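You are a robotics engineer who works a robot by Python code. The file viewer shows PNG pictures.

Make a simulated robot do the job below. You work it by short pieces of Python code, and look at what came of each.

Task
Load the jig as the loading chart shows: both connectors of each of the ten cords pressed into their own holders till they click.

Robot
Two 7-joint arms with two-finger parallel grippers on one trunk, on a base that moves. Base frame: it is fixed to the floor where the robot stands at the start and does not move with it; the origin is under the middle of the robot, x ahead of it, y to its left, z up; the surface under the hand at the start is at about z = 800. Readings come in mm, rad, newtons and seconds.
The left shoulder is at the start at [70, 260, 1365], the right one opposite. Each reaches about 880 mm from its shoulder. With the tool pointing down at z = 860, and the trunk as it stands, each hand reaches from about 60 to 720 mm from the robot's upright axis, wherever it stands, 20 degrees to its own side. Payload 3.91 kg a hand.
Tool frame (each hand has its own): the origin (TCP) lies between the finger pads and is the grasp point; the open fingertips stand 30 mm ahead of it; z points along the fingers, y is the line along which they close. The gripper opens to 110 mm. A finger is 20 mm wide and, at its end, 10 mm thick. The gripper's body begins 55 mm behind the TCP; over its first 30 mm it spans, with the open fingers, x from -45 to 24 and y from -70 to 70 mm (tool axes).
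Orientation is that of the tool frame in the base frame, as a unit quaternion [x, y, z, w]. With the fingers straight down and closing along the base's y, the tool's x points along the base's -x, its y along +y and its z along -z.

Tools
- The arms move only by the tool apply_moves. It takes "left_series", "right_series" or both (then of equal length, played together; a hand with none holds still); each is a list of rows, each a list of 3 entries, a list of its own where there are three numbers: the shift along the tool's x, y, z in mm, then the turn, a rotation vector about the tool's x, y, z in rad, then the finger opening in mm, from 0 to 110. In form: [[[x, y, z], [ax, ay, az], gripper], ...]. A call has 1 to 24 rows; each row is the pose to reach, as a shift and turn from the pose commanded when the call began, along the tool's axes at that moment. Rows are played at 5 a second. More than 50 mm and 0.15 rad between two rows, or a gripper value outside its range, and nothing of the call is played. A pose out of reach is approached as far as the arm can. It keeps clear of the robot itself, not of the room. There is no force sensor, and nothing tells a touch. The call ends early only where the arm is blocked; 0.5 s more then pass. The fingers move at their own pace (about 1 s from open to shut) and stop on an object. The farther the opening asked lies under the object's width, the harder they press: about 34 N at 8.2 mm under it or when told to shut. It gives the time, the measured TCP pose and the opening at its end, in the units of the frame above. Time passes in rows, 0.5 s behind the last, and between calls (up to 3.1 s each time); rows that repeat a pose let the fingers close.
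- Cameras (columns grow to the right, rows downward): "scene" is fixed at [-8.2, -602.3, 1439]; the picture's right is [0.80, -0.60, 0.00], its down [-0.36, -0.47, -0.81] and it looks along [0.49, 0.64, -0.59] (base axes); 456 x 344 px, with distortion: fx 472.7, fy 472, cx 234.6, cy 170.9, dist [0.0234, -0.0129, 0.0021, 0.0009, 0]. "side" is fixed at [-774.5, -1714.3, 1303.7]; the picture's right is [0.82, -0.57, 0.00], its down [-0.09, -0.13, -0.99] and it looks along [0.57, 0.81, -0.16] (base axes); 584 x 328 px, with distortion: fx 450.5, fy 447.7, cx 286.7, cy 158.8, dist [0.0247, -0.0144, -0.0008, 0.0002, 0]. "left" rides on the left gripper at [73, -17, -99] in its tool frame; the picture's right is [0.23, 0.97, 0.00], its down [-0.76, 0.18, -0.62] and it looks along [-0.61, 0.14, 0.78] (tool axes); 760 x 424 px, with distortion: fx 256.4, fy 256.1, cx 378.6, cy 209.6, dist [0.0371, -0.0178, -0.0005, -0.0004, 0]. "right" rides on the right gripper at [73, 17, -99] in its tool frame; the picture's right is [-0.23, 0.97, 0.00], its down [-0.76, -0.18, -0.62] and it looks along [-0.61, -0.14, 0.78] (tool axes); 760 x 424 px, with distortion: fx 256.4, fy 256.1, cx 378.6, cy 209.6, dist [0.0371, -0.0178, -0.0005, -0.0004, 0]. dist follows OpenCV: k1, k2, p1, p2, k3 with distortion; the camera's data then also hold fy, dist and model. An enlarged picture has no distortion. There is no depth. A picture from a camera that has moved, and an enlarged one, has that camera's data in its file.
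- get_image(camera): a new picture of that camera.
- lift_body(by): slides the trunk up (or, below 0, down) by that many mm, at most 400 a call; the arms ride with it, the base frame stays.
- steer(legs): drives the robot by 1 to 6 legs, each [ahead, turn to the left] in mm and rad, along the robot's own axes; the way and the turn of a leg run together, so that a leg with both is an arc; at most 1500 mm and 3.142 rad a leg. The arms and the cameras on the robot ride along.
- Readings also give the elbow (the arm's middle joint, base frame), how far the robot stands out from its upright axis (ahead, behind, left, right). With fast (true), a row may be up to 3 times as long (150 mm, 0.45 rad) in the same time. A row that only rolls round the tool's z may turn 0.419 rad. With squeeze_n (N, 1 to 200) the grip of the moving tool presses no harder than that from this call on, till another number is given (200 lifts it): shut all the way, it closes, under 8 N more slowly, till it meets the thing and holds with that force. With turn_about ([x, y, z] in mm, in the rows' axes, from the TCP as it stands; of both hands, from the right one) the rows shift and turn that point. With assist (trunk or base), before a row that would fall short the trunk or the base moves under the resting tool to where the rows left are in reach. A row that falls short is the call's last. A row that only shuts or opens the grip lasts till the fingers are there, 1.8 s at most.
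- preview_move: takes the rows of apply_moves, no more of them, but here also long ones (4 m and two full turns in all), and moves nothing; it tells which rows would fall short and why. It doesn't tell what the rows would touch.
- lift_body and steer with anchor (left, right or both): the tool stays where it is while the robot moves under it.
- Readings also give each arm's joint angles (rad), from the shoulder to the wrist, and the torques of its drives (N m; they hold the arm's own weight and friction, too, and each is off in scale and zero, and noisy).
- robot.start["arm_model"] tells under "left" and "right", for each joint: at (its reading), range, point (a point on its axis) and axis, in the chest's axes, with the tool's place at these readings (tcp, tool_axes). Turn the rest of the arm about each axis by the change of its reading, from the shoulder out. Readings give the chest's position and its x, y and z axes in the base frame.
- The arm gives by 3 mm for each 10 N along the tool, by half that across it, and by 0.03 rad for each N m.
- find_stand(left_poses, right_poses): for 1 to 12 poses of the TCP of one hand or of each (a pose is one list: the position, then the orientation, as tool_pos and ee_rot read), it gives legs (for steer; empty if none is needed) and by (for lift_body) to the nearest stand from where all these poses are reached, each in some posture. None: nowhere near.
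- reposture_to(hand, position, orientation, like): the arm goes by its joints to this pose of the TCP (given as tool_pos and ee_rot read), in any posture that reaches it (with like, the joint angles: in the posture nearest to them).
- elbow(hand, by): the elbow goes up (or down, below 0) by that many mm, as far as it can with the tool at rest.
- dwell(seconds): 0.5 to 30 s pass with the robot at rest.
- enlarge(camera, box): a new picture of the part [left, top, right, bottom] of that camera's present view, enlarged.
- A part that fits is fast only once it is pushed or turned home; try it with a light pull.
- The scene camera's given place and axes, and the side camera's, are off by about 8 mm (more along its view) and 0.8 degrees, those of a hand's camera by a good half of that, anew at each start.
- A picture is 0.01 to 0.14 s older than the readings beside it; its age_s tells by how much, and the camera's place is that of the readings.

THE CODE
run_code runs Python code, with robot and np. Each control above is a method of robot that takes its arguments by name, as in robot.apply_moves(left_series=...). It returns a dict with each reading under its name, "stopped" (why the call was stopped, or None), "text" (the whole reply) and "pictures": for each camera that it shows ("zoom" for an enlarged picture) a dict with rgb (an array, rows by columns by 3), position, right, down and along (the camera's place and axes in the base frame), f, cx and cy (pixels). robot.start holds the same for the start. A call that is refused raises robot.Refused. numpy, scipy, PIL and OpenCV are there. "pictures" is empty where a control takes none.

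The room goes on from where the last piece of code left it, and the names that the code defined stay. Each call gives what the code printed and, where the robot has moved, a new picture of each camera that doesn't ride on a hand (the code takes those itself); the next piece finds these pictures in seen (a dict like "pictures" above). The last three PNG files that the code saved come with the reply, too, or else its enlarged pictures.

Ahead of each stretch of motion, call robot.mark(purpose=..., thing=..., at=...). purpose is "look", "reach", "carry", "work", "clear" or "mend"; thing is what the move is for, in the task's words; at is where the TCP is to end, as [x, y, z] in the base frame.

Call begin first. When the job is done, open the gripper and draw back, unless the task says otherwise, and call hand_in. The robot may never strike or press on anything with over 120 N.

Request:
begin()

```text
The code runs in /workdir/runs/start0.
time_s: 0.0
left_tool_pos: [596.1, 150.0, 1071.7]
left_ee_rot: [0.001, 1.0, 0.0, 0.0]
left_gripper_width: 109.8
left_joint angles: [1.576, 0.26, -1.689, 1.276, -1.461, 0.038, 2.588]
left_joint torques: [32.32, -0.8, 7.69, 1.48, 0.19, -0.19, -0.06]
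left_elbow: [444.1, 326.9, 1363.1]
right_tool_pos: [497.0, -268.1, 1125.2]
right_ee_rot: [0.0, 1.0, 0.001, -0.001]
right_gripper_width: 110.0
right_joint angles: [1.749, 0.675, -1.751, 1.918, -1.459, 0.106, 2.806]
right_joint torques: [21.73, 0.44, 8.6, 0.66, 0.02, 0.11, 0.1]
right_elbow: [379.2, -472.1, 1414.3]
trunk travel left (down, up): [-875.0, 65.0]
robot x, y, heading: [2.1, -3.9, 0.001]
stands out: [648.0, 284.0, 401.0, 543.0]
chest position: [0.9, 0.4, 1365.2]
chest axes: [[1.0, 0.0, -0.0002], [0.0, 1.0, 0.0001], [0.0002, -0.0001, 1.0]]
at 0 s; pictures: scene, side
```

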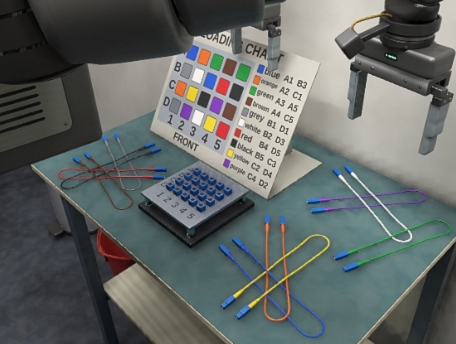

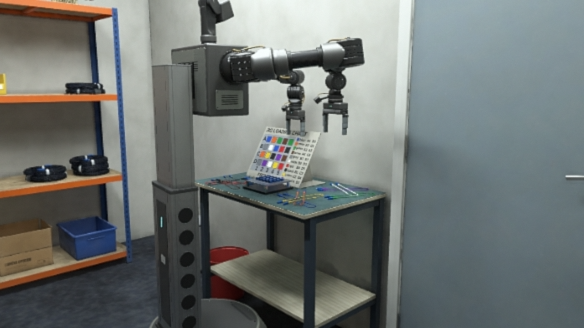

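```python
from PIL import Image
import cv2, json
print(robot.start.keys())
print(robot.start['arm_model'])
def save(p,name,s=1):
    im=Image.fromarray(p['rgb'])
    if s!=1: im=im.resize((int(im.width*s),int(im.height*s)),Image.LANCZOS)
    im.save(name)
L0=robot.get_image(camera='left')
R0=robot.get_image(camera='right')
print(L0['text'])
L0=L0['pictures']['left'];R0=R0['pictures']['right']
print({k:v for k,v in L0.items() if k!='rgb'})
save(L0,'L0.png',2);save(R0,'R0.png',2)
z=robot.enlarge(camera='scene',box=[140,20,330,200])
print(z['text'])
z=z['pictures']['zoom']
print({k:v for k,v in z.items() if k!='rgb'}, z['rgb'].shape)
save(z,'z.png')
```

```text
dict_keys(['stopped', 'text', 'time_s', 'left_tool_pos', 'left_ee_rot', 'left_gripper_width', 'left_joint angles', 'left_joint torques', 'left_elbow', 'right_tool_pos', 'right_ee_rot', 'right_gripper_width', 'right_joint angles', 'right_joint torques', 'right_elbow', 'trunk travel left (down, up)', 'robot x, y, heading', 'stands out', 'chest position', 'chest axes', 'pictures', 'arm_model'])
{'left': {'at': [1.57638, 0.26005, -1.68965, 1.27653, -1.45997, 0.03927, 2.58902], 'range': [[-1.15192, 2.96706], [-0.40143, 2.56563], [-2.56563, 2.56563], [0.03491, 2.51327], [-1.46608, 1.46608], [-2.00713, 2.00713], [-3.00197, 3.00197]], 'point': [[69.7, 187.9, 0.1], [69.7, 260.3, 0.1], [179.4, 289.4, 0.7], [443.3, 327.8, -1.4], [591.6, 148.3, -25.8], [594.2, 149.9, -103.3], [594.2, 149.8, -158.3]], 'axis': [[0.0, -1.0, 0.0001], [-0.0059, 0.0001, 1.0], [-0.9664, -0.2572, -0.0056], [-0.0247, 0.1145, -0.9931], [-0.8505, -0.5244, -0.0393], [-0.5248, 0.8512, -0.0002], [-0.0002, 0.0001, 1.0]], 'slides': [False, False, False, False, False, False, False], 'tcp': [594.3, 149.8, -293.3], 'tool_axes': [[-1.0, 0.0, -0.0002], [0.0, 1.0, -0.0001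], [0.0002, -0.0001, -1.0]]}, 'right': {'at': [1.74847, 0.67597, -1.75022, 1.91812, -1.45997, 0.10716, 2.80649], 'range': [[-1.15192, 2.96706], [-0.40143, 2.56563], [-2.56563, 2.56563], [0.03491, 2.51327], [-1.46608, 1.46608], [-2.00713, 2.00713], [-3.00197, 3.00197]], 'point': [[69.7, -187.7, 0.1], [69.7, -260.0, 0.1], [156.9, -331.1, 15.8], [380.0, -473.0, 50.3], [487.6, -266.2, 28.1], [495.4, -268.9, -49.0], [495.4, -268.9, -104.0]], 'axis': [[0.0, -1.0, 0.0001], [0.1769, -0.0001, -0.9842], [0.7679, -0.6256, 0.138], [-0.0642, 0.1393, 0.9882], [0.939, -0.327, 0.1071], [0.3288, 0.9444, 0.0002], [0.0002, 0.0001, -1.0]], 'slides': [False, False, False, False, False, False, False], 'tcp': [495.5, -268.9, -239.0], 'tool_axes': [[-1.0, 0.0001, -0.0002], [0.0001, 1.0, 0.0001], [0.0002, 0.0001, -1.0]]}}
taken
{'position': array([ 521.5,  132.8, 1170.8]), 'right': array([-2.289e-01,  9.734e-01, -4.000e-04]), 'down': array([0.7603, 0.1791, 0.6244]), 'along': array([ 0.6078,  0.1425, -0.7812]), 'f': 256.4, 'cx': 378.6, 'cy': 209.6, 'fy': 256.1, 'dist': array([ 0.0371, -0.0178, -0.0005, -0.0004,  0.    ]), 'model': 'radial', 'age_s': 0.019}
1.92 times; it has an f, cx and cy of its own
{'position': array([  -8.2, -602.3, 1439. ]), 'right': array([ 0.7981, -0.6025,  0.    ]), 'down': array([-0.3559, -0.4714, -0.8069]), 'along': array([ 0.4862,  0.644 , -0.5907]), 'f': 909.5, 'cx': 227.3, 'cy': 290.6, 'age_s': 0.065} (347, 456, 3)
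at 0 s; pictures: L0.png, R0.png, z.png
```

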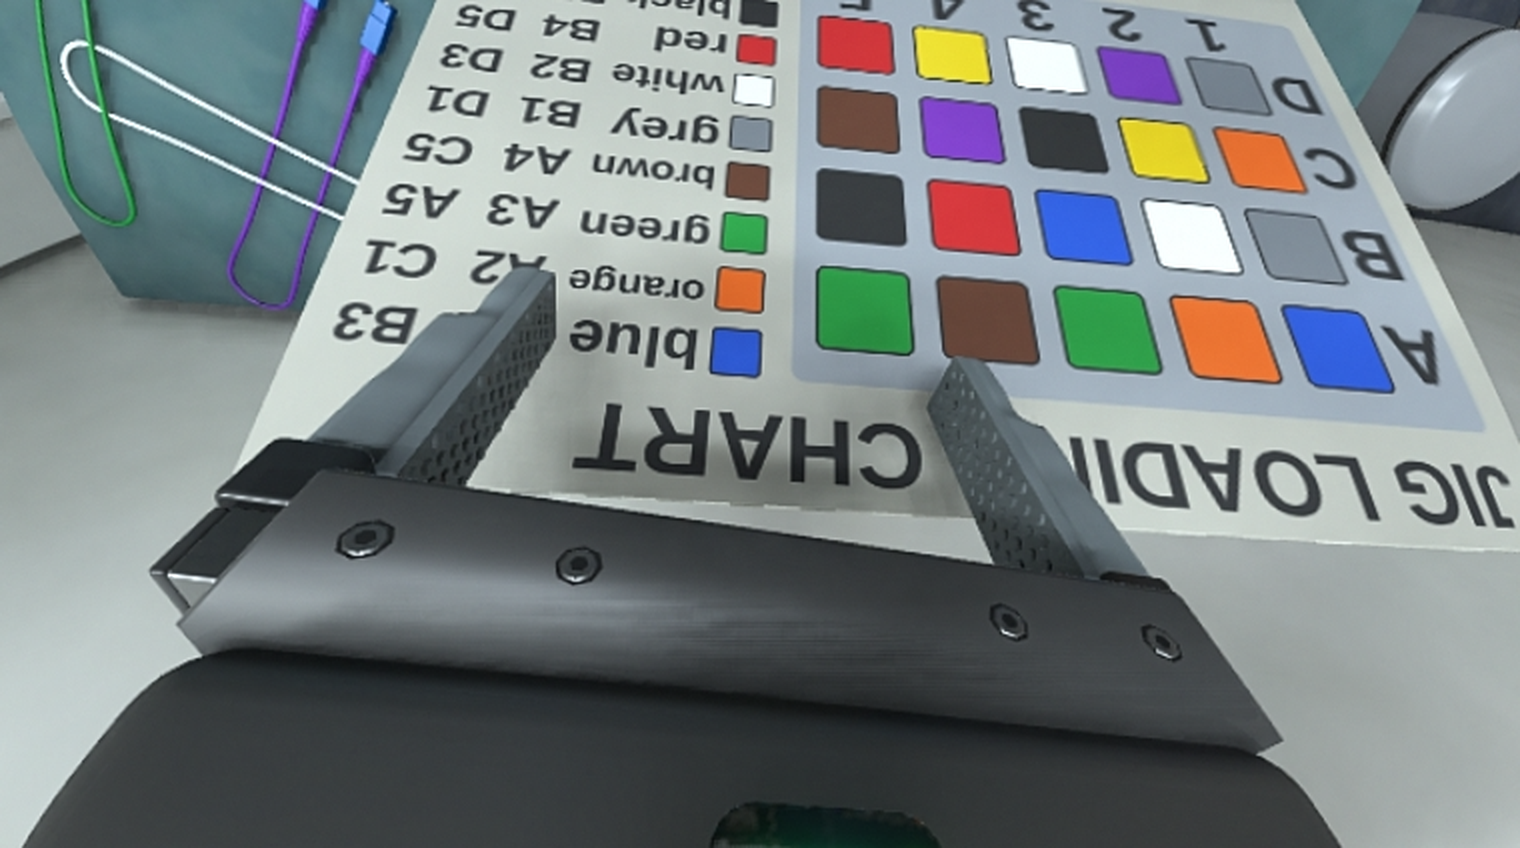

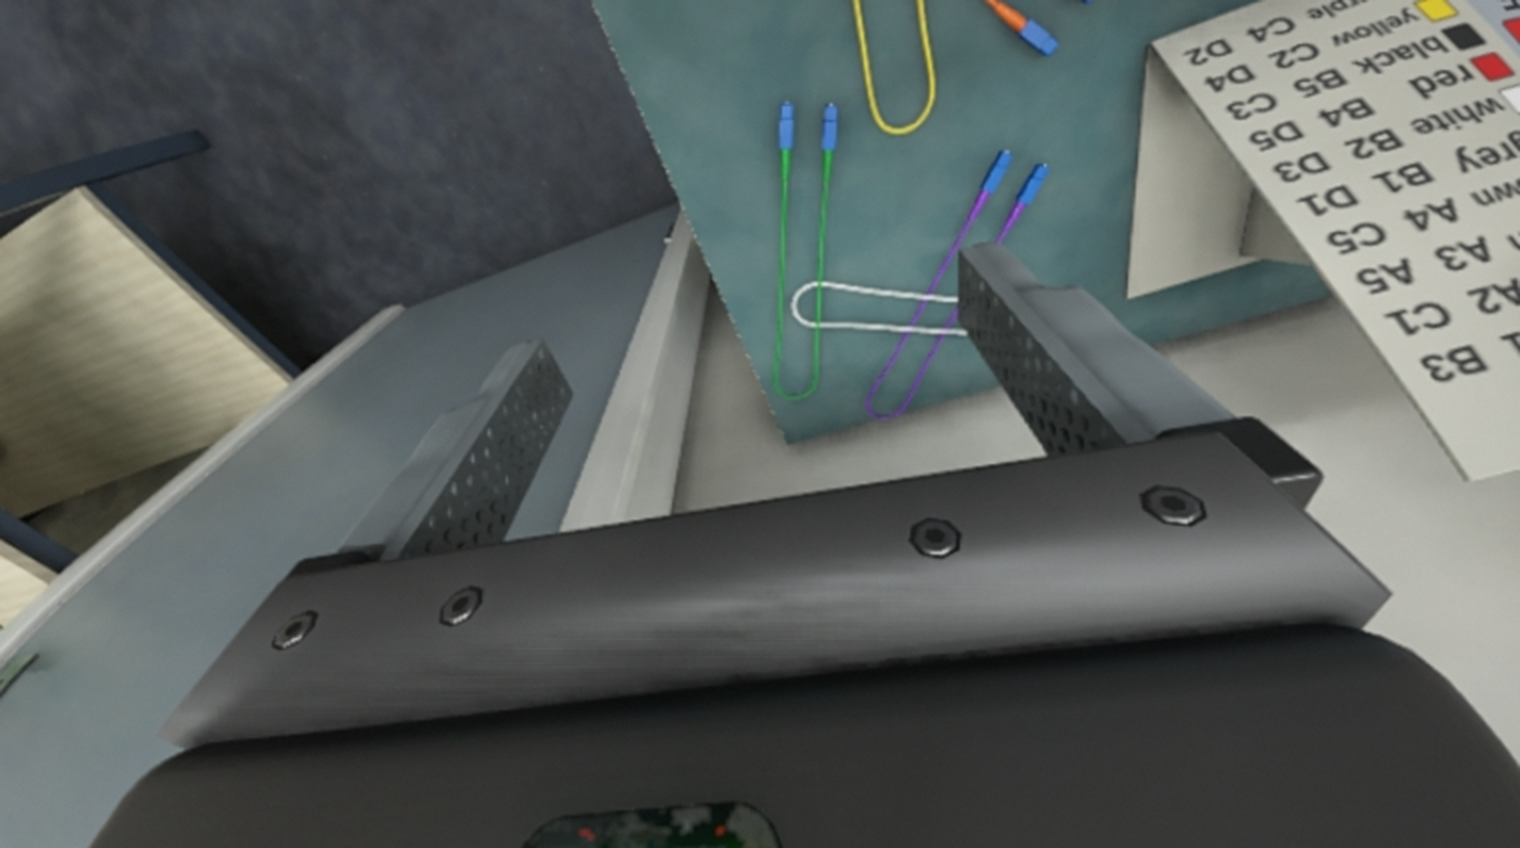

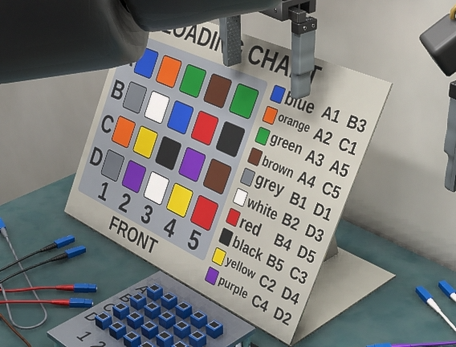

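```python
def zoom(cam,box,name=None,s=2):
    z=robot.enlarge(camera=cam,box=[int(b) for b in box])['pictures']['zoom']
    if name: save(z,name,s)
    return z
zj=zoom('scene',[135,160,260,250],'a.png',3)
zj2=zoom('scene',[165,165,241,222],'b.png',3)
zl=zoom('scene',[50,125,175,215],'c.png',3)
print(zj2['rgb'].shape)
```

```text
(347, 456, 3)
at 0 s; pictures: a.png, b.png, c.png
```

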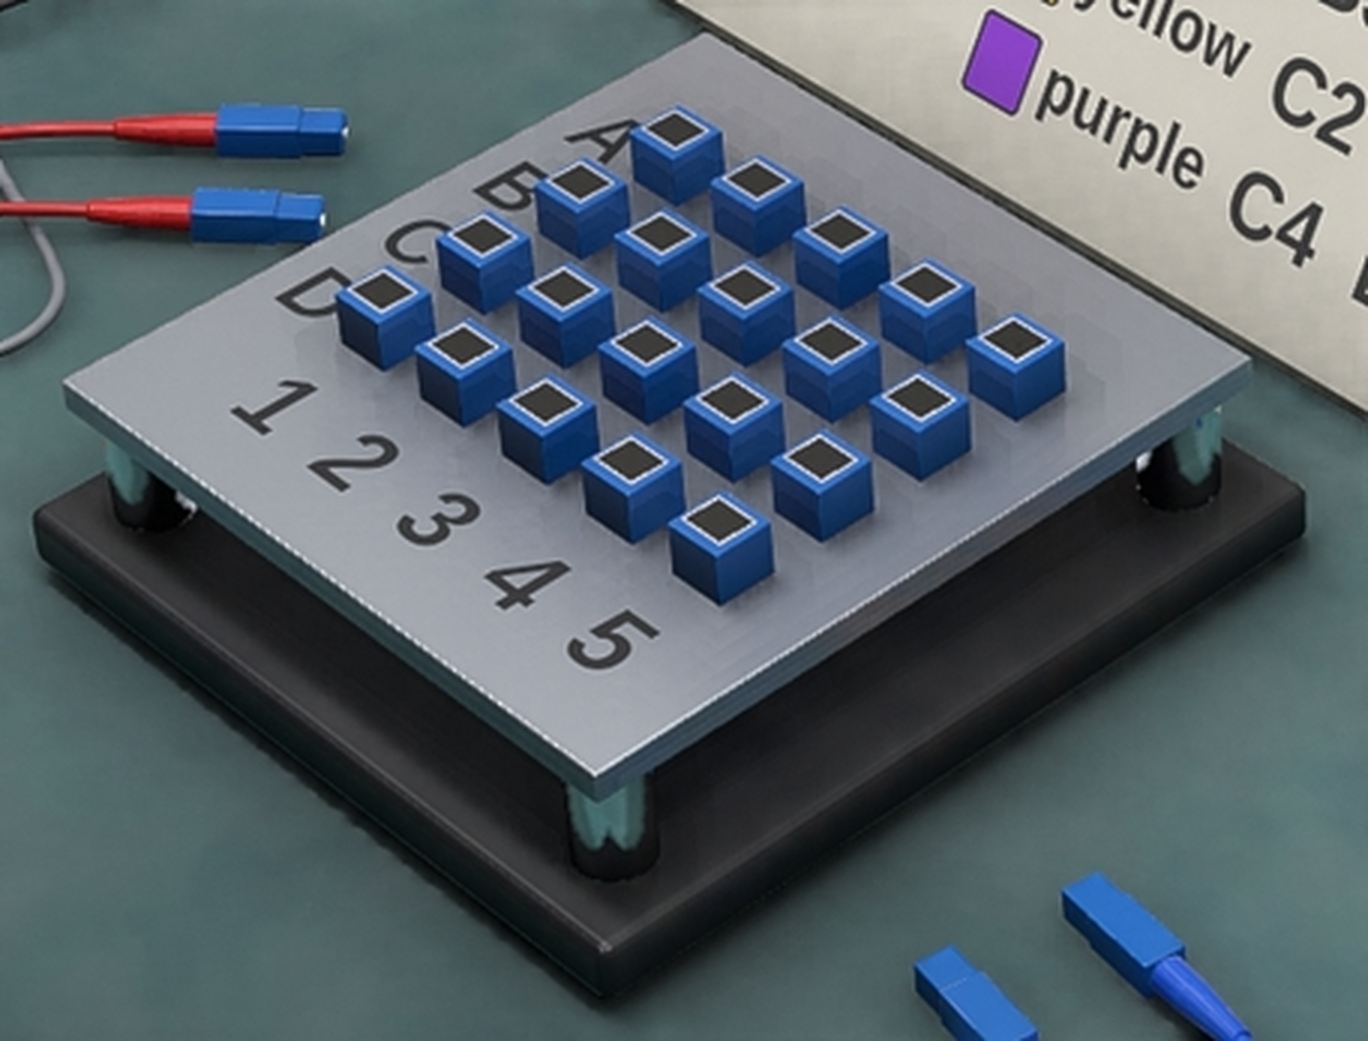

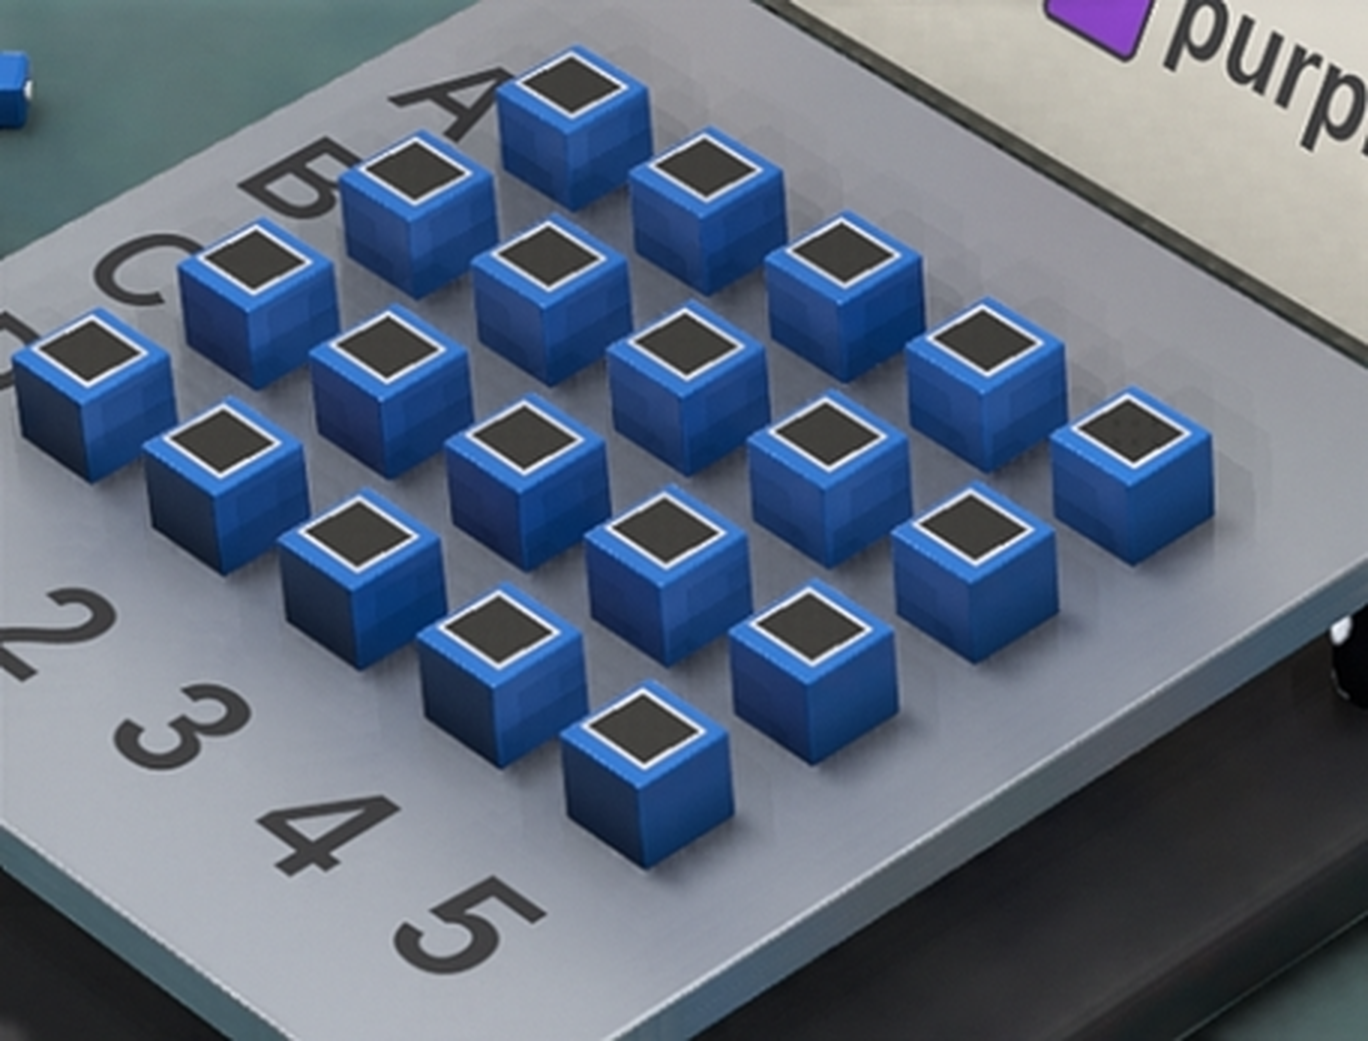

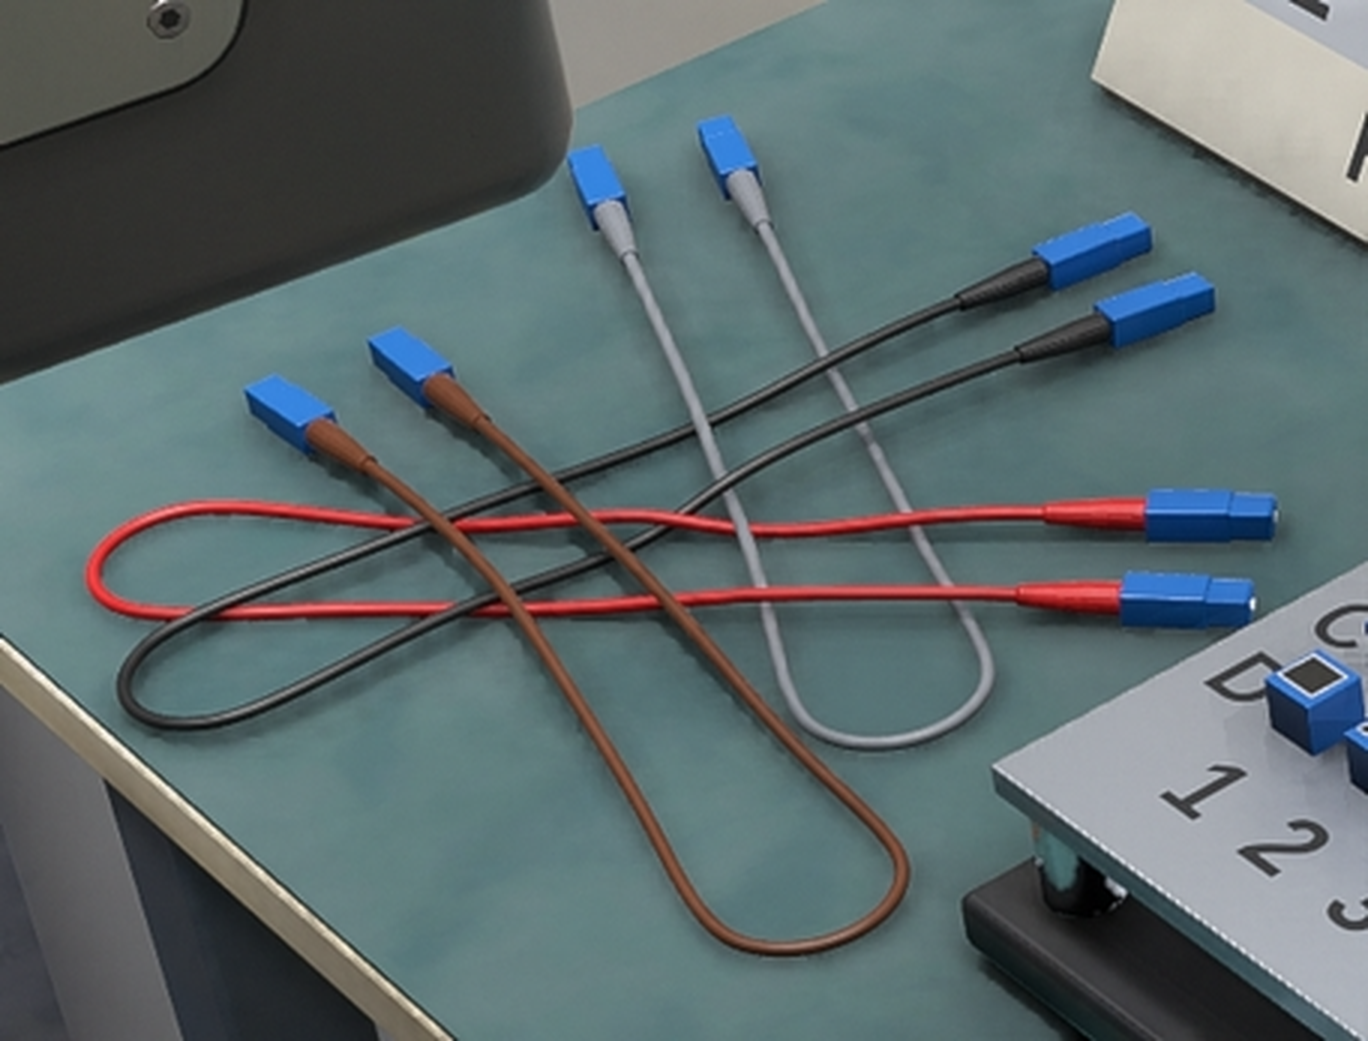

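```python
za=zoom('scene',[200,205,360,343],'a.png',3)
zb=zoom('scene',[295,160,455,280],'b.png',3)
zc=zoom('side',[190,110,390,230],'c.png',2.5)
```

```text
at 0 s; pictures: a.png, b.png, c.png
```

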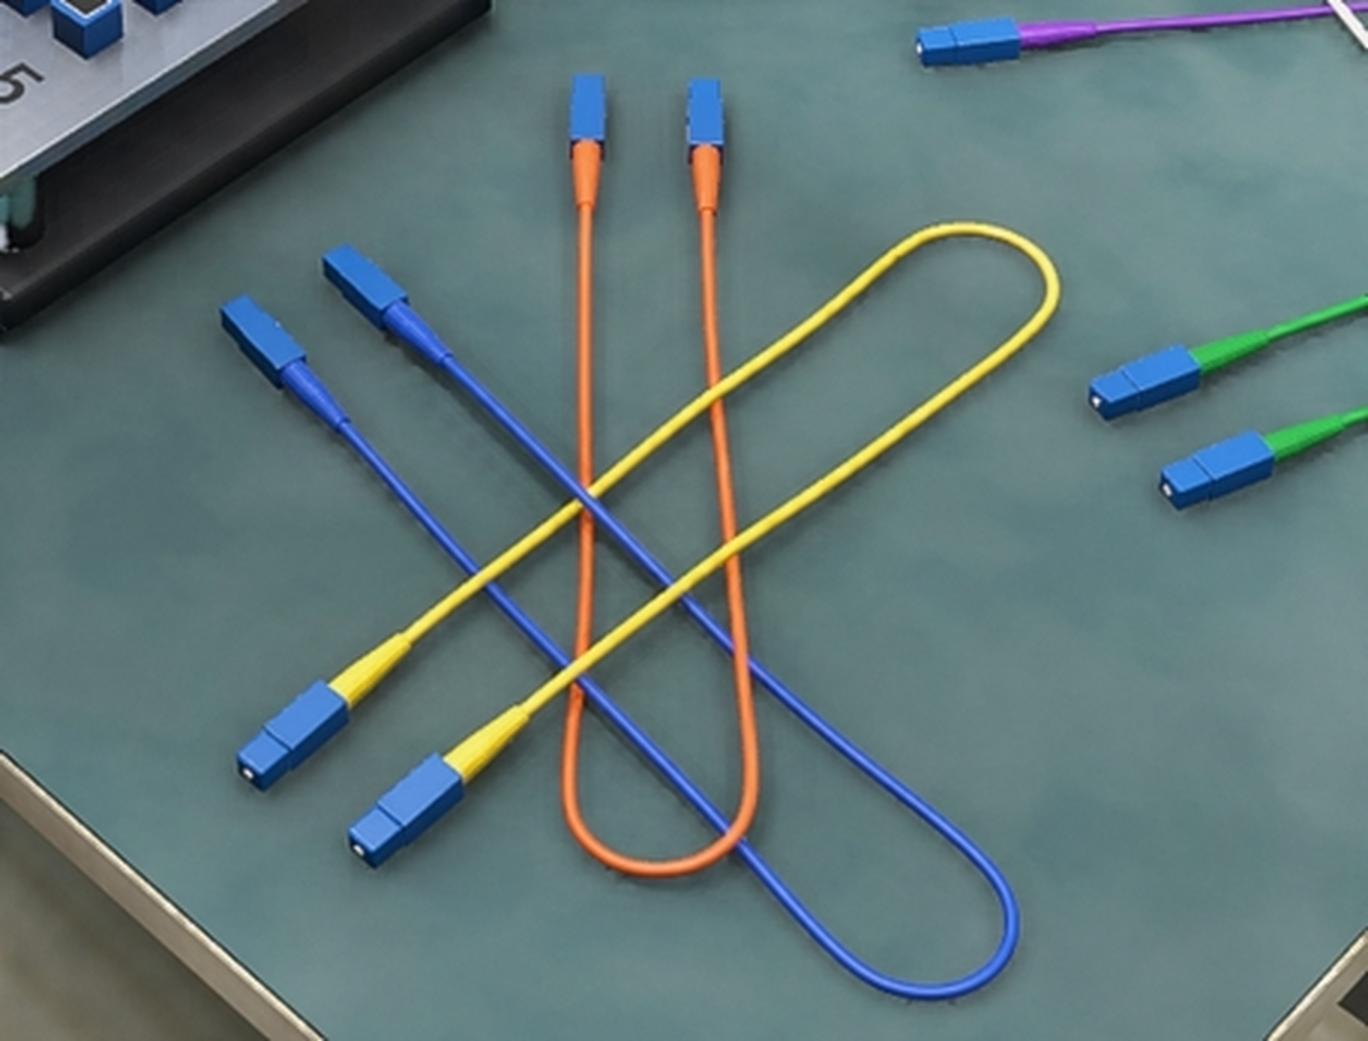

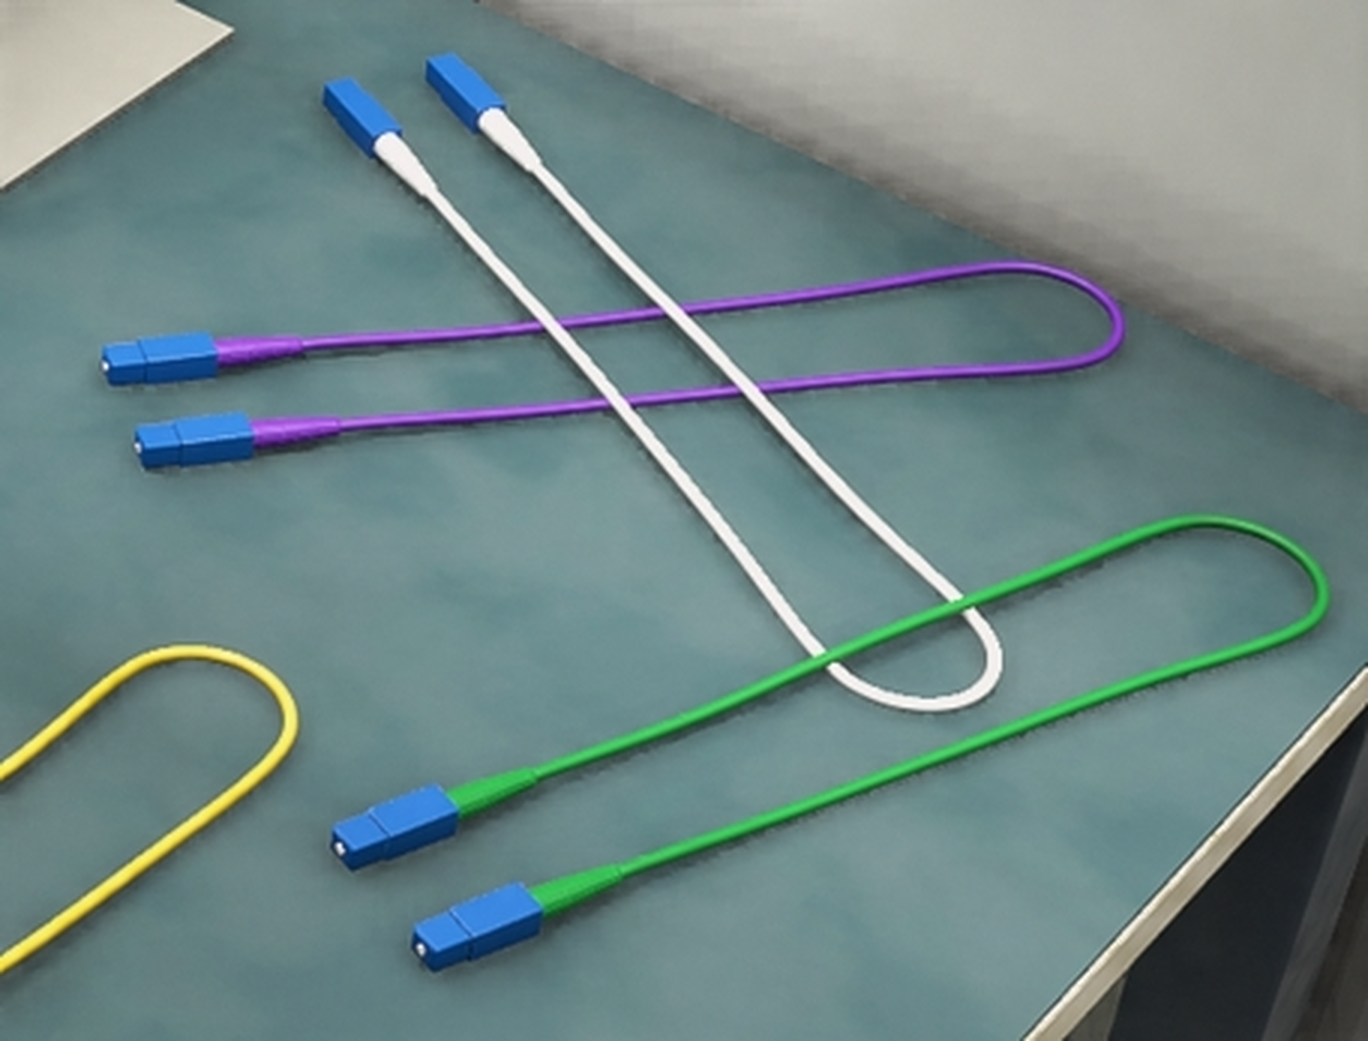

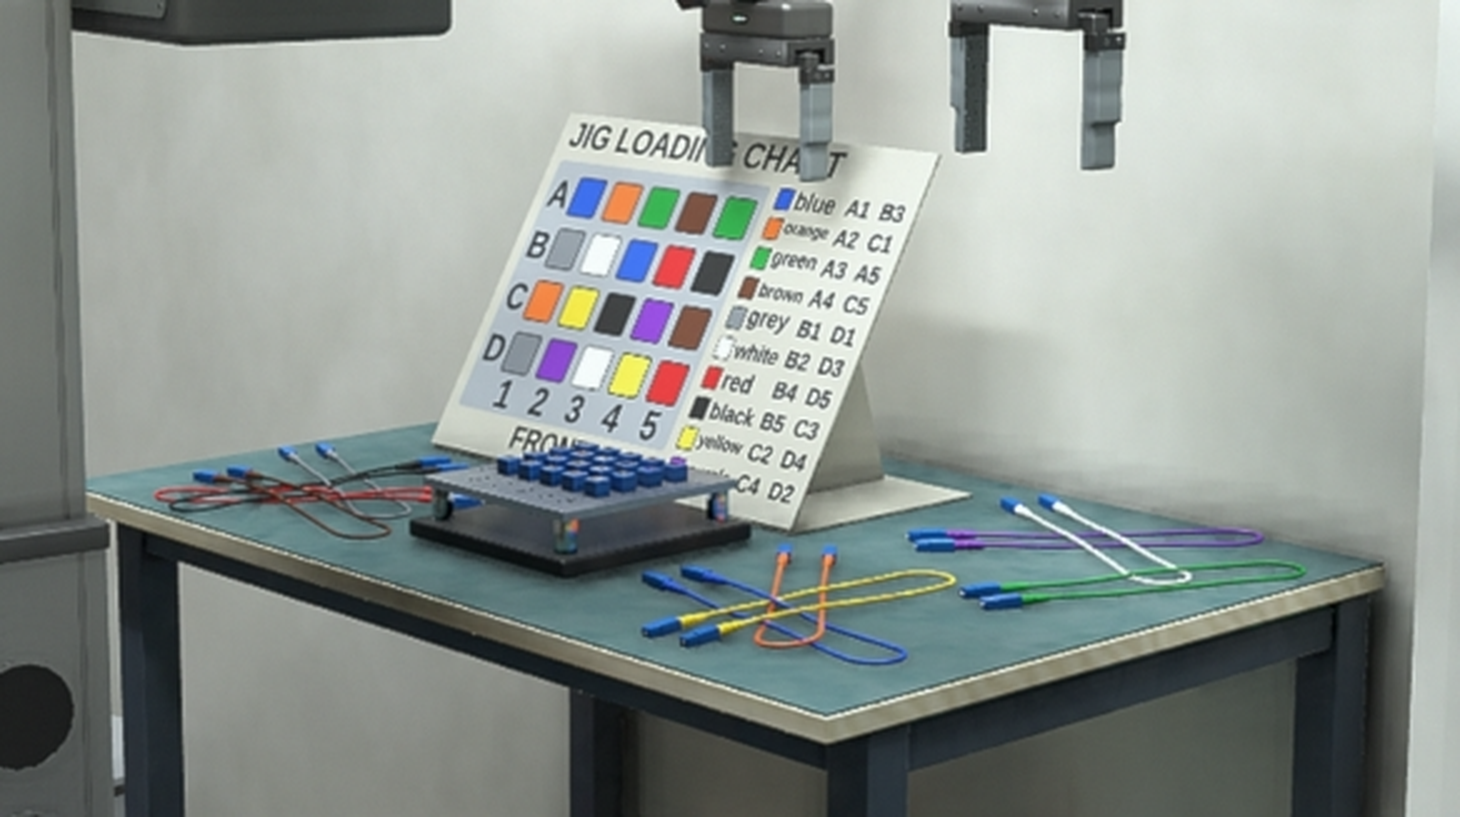

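```python
from scipy.spatial.transform import Rotation as Rot
np.set_printoptions(precision=1,suppress=True,linewidth=160)
def ray(p,u,v):
    if 'dist' in p and p.get('dist') is not None:
        K=np.array([[p['f'],0,p['cx']],[0,p.get('fy',p['f']),p['cy']],[0,0,1.]])
        x,y=cv2.undistortPoints(np.array([[[u,v]]],float),K,np.array(p['dist'],float))[0,0]
    else:
        x=(u-p['cx'])/p['f'];y=(v-p['cy'])/p.get('fy',p['f'])
    d=x*np.array(p['right'])+y*np.array(p['down'])+np.array(p['along'])
    return np.array(p['position'],float),d/np.linalg.norm(d)
def onz(p,u,v,z):
    o,d=ray(p,u,v); return o+d*(z-o[2])/d[2]
def proj(p,X):
    X=np.atleast_2d(np.array(X,float))-np.array(p['position'])
    c=np.stack([X@p['right'],X@p['down'],X@p['along']],1)
    if p.get('dist') is not None:
        K=np.array([[p['f'],0,p['cx']],[0,p.get('fy',p['f']),p['cy']],[0,0,1.]])
        return cv2.projectPoints(c,np.zeros(3),np.zeros(3),K,np.array(p['dist'],float))[0][:,0]
    return np.stack([p['cx']+p['f']*c[:,0]/c[:,2],p['cy']+p.get('fy',p['f'])*c[:,1]/c[:,2]],1)
def tri(rays):
    A=np.zeros((3,3));b=np.zeros(3)
    for o,d in rays:
        M=np.eye(3)-np.outer(d,d);A+=M;b+=M@o
    X=np.linalg.solve(A,b)
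    return X,[round(float(np.linalg.norm(np.cross(X-o,d))),2) for o,d in rays]
def S(u,v,s): return ((u+.5)/s-.5,(v+.5)/s-.5)
# triangulate some points scene/side
pairs={'plateFR':((zj,596,775,3),(zc,562,503,2.5)),'plateBR':((zj,1251,362,3),(zc,735,475,2.5)),'plateFL':((zj,64,382,3),(zc,425,482,2.5)),
'D5':((zj,720,520,3),(zc,597,479,2.5)),
'yel1':((za,247,772,3),(zc,644,632,2.5)),'yel2':((za,357,849,3),(zc,683,642,2.5)),'gr1':((zb,339,848,3),(zc,963,594,2.5)),'gr2':((zb,420,949,3),(zc,982,604,2.5)),'pu1':((zb,105,366,3),(zc,909,536,2.5))}
for k,(a,b) in pairs.items():
    print(k,tri([ray(a[0],*S(*a[1:])),ray(b[0],*S(*b[1:]))]))
print()
for k,(u,v) in {'gr2':(786,102),'gr1':(831,104),'pu2':(1005,151),'pu1':(1044,165)}.items():
    print(k,onz(R0,*S(u,v,2),804))
for k,(u,v) in {'gr1':(339,848),'gr2':(420,949),'pu1':(105,366),'pu2':(138,448)}.items():
    print(k,onz(zb,*S(u,v,3),804))
print(tri([ray(R0,*S(786,102,2)),ray(zb,*S(420,949,3))]),tri([ray(R0,*S(831,104,2)),ray(zb,*S(339,848,3))]))
for k,(u,v) in {'A1':(574,85),'A5':(1130,428),'D1':(93,350),'D5':(645,728)}.items():
    print(k,onz(zj2,*S(u,v,3),855))
```

```text
plateFR (array([286. , -58.9, 866.9]), [13.15, 13.15])
plateBR (array([436.6, -41.2, 866.3]), [11.61, 11.61])
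plateFL (array([273.9, 101.7, 852.5]), [12.95, 12.95])
D5 (array([335.1, -23.6, 871.2]), [12.04, 12.04])
yel1 (array([ 256.3, -198. ,  815.4]), [12.28, 12.28])
yel2 (array([ 264.1, -227.8,  814.7]), [11.44, 11.44])
gr1 (array([ 476.2, -236.9,  818.3]), [10.02, 10.02])
gr2 (array([ 467.9, -266.2,  819.2]), [10.3, 10.3])
pu1 (array([542.9, -98.6, 821.3]), [10.32, 10.32])

gr2 [ 478.  -244.1  804. ]
gr1 [ 486.4 -213.8  804. ]
pu2 [545.1 -94.  804. ]
pu1 [561.6 -65.3 804. ]
gr1 [ 497.8 -232.4  804. ]
gr2 [ 490.3 -262.   804. ]
pu1 [569.3 -88.1 804. ]
pu2 [ 554.4 -114.6  804. ]
(array([ 485.2, -252.5,  801.3]), [10.82, 10.82]) (array([ 493.4, -222.1,  801. ]), [10.88, 10.88])
A1 [412.7  86.8 855. ]
A5 [426.2  -4.2 855. ]
D1 [341.9  77.  855. ]
D5 [354.9 -14.5 855. ]
at 0 s; pictures: none, as the robot has not moved
```

```python
zf1=zoom('scene',[370,30,456,165],'a.png',3)
zf2=zoom('scene',[215,0,310,80],'b.png',3)
zf3=zoom('side',[270,70,368,140],'c.png',2.5)
for z in (zf1,zf2,zf3): print(z['f'],z['rgb'].shape)
```

```text
1215.6 (347, 456, 3)
2048.7 (347, 456, 3)
2097.3 (327, 584, 3)
at 0 s; pictures: a.png, b.png, c.png
```

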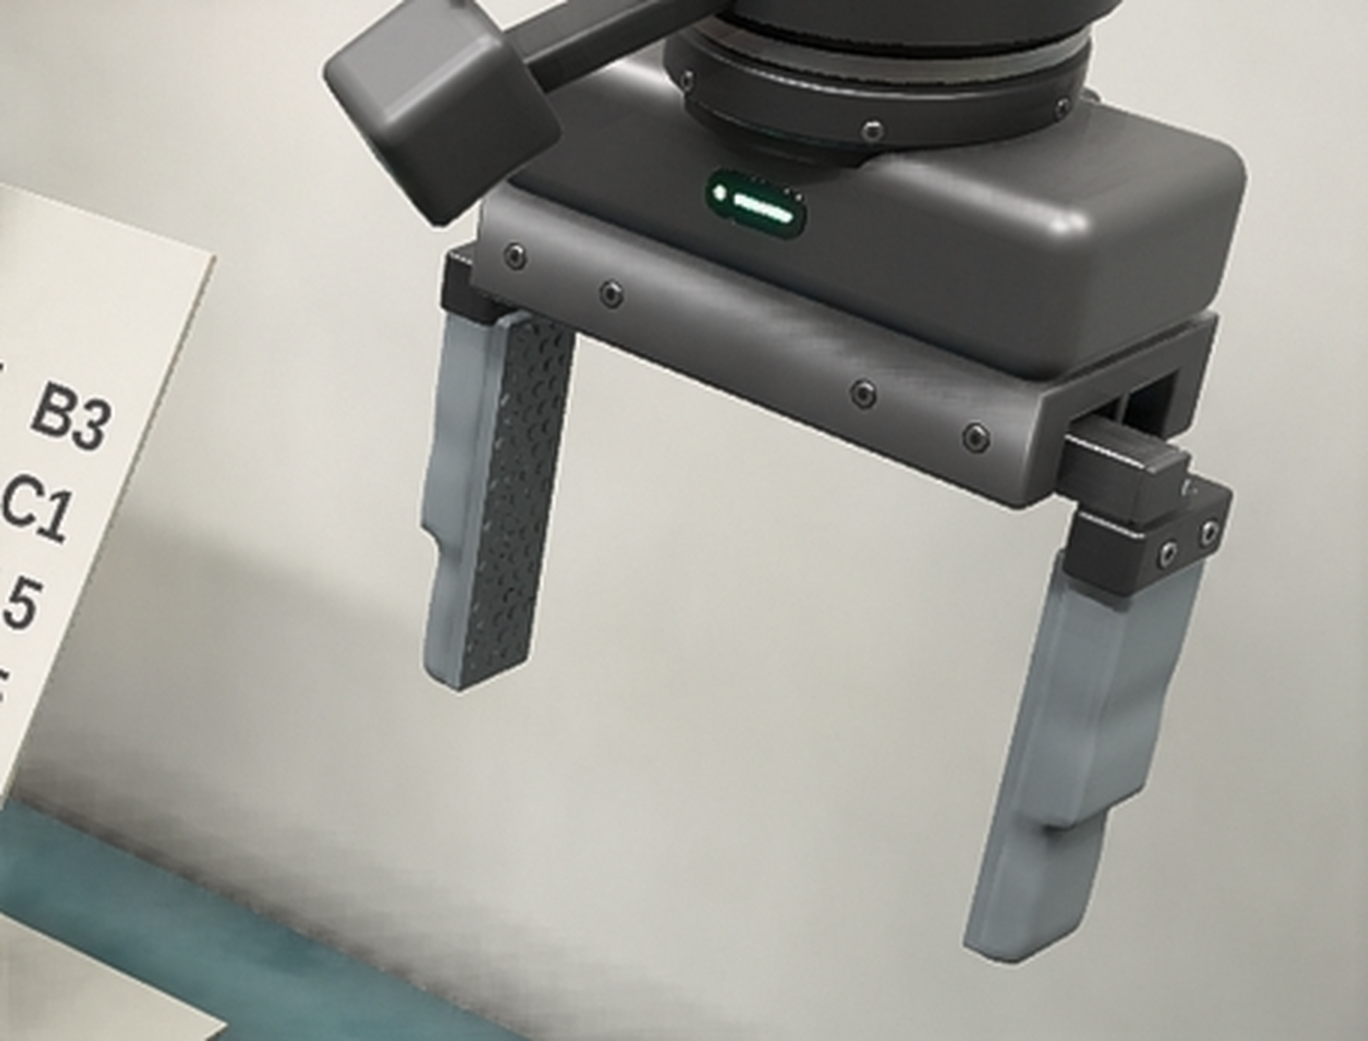

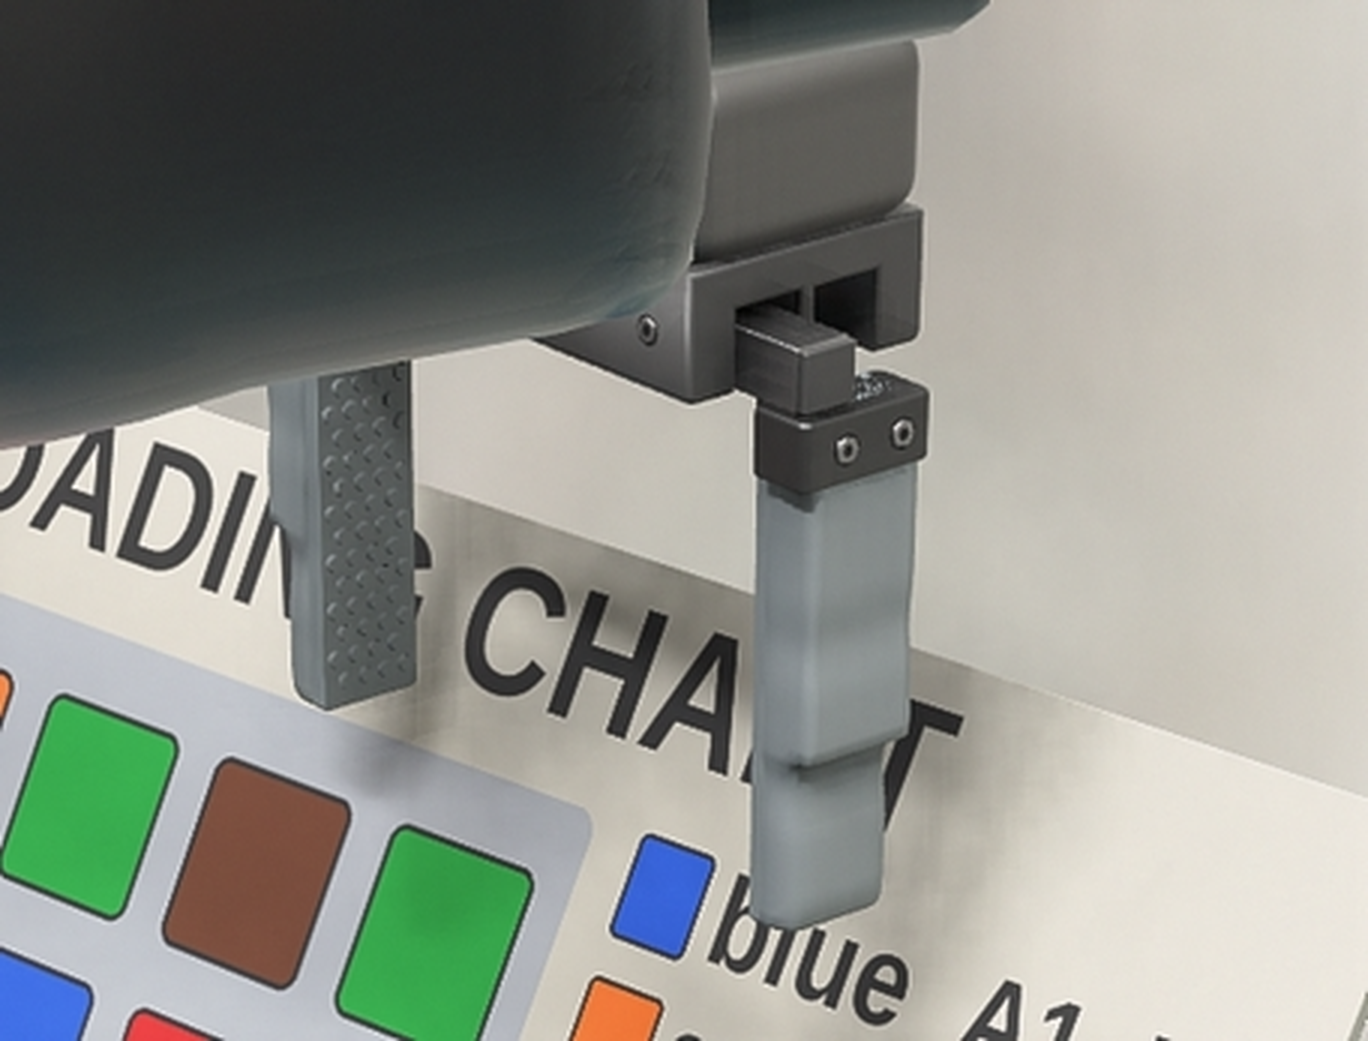

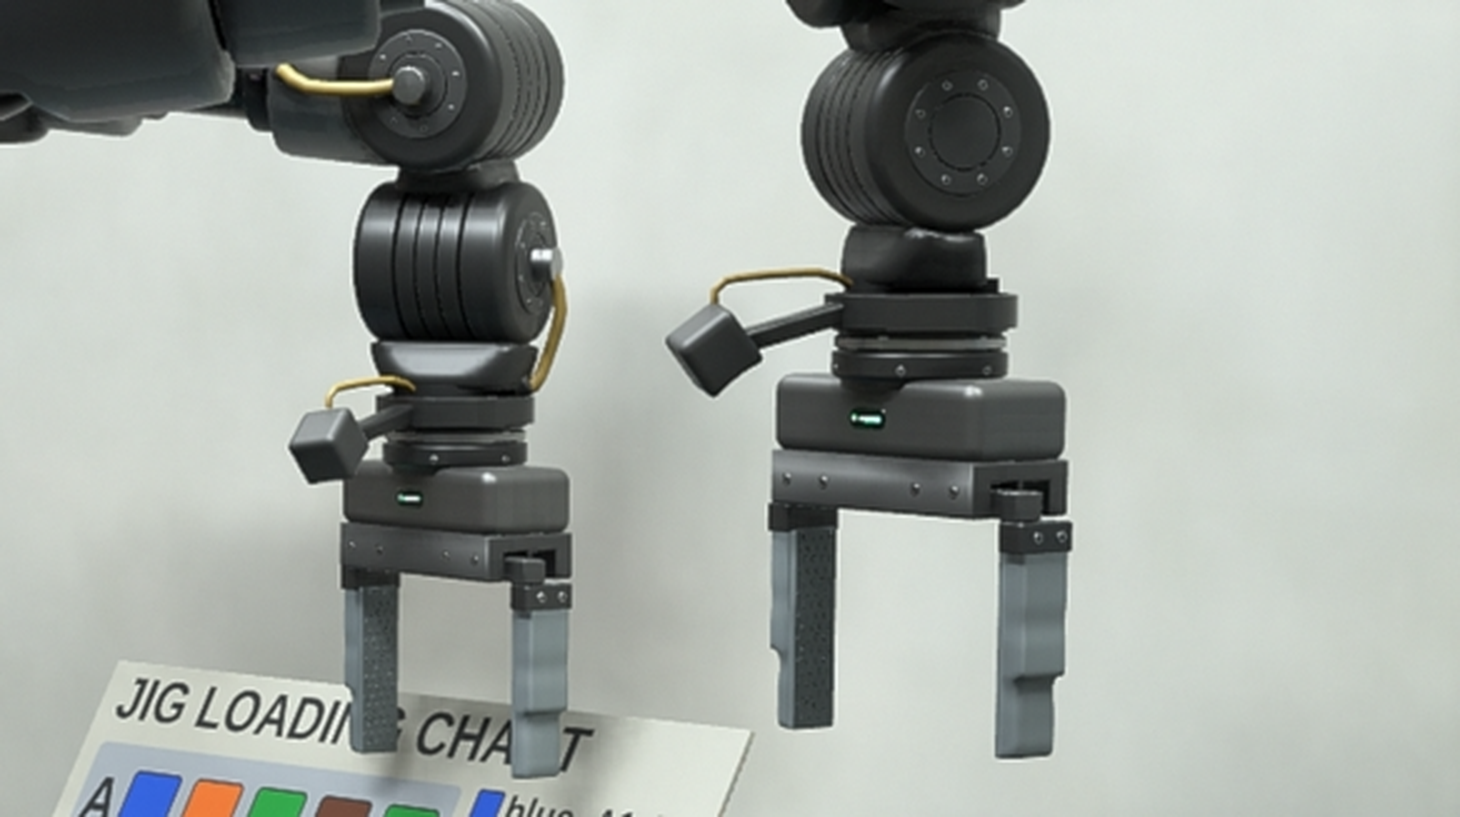

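```python
zLa=zoom('left',[200,110,340,200],'a.png',2)
zLb=zoom('left',[420,160,560,250],'b.png',2)
zLc=zoom('left',[150,200,620,400],'c.png',2)
for z in (zLa,zLb,zLc): print(z['f'],z['rgb'].shape)
```

```text
1205.7 (422, 760, 3)
1201.2 (422, 760, 3)
421.5 (422, 760, 3)
at 0 s; pictures: a.png, b.png, c.png
```

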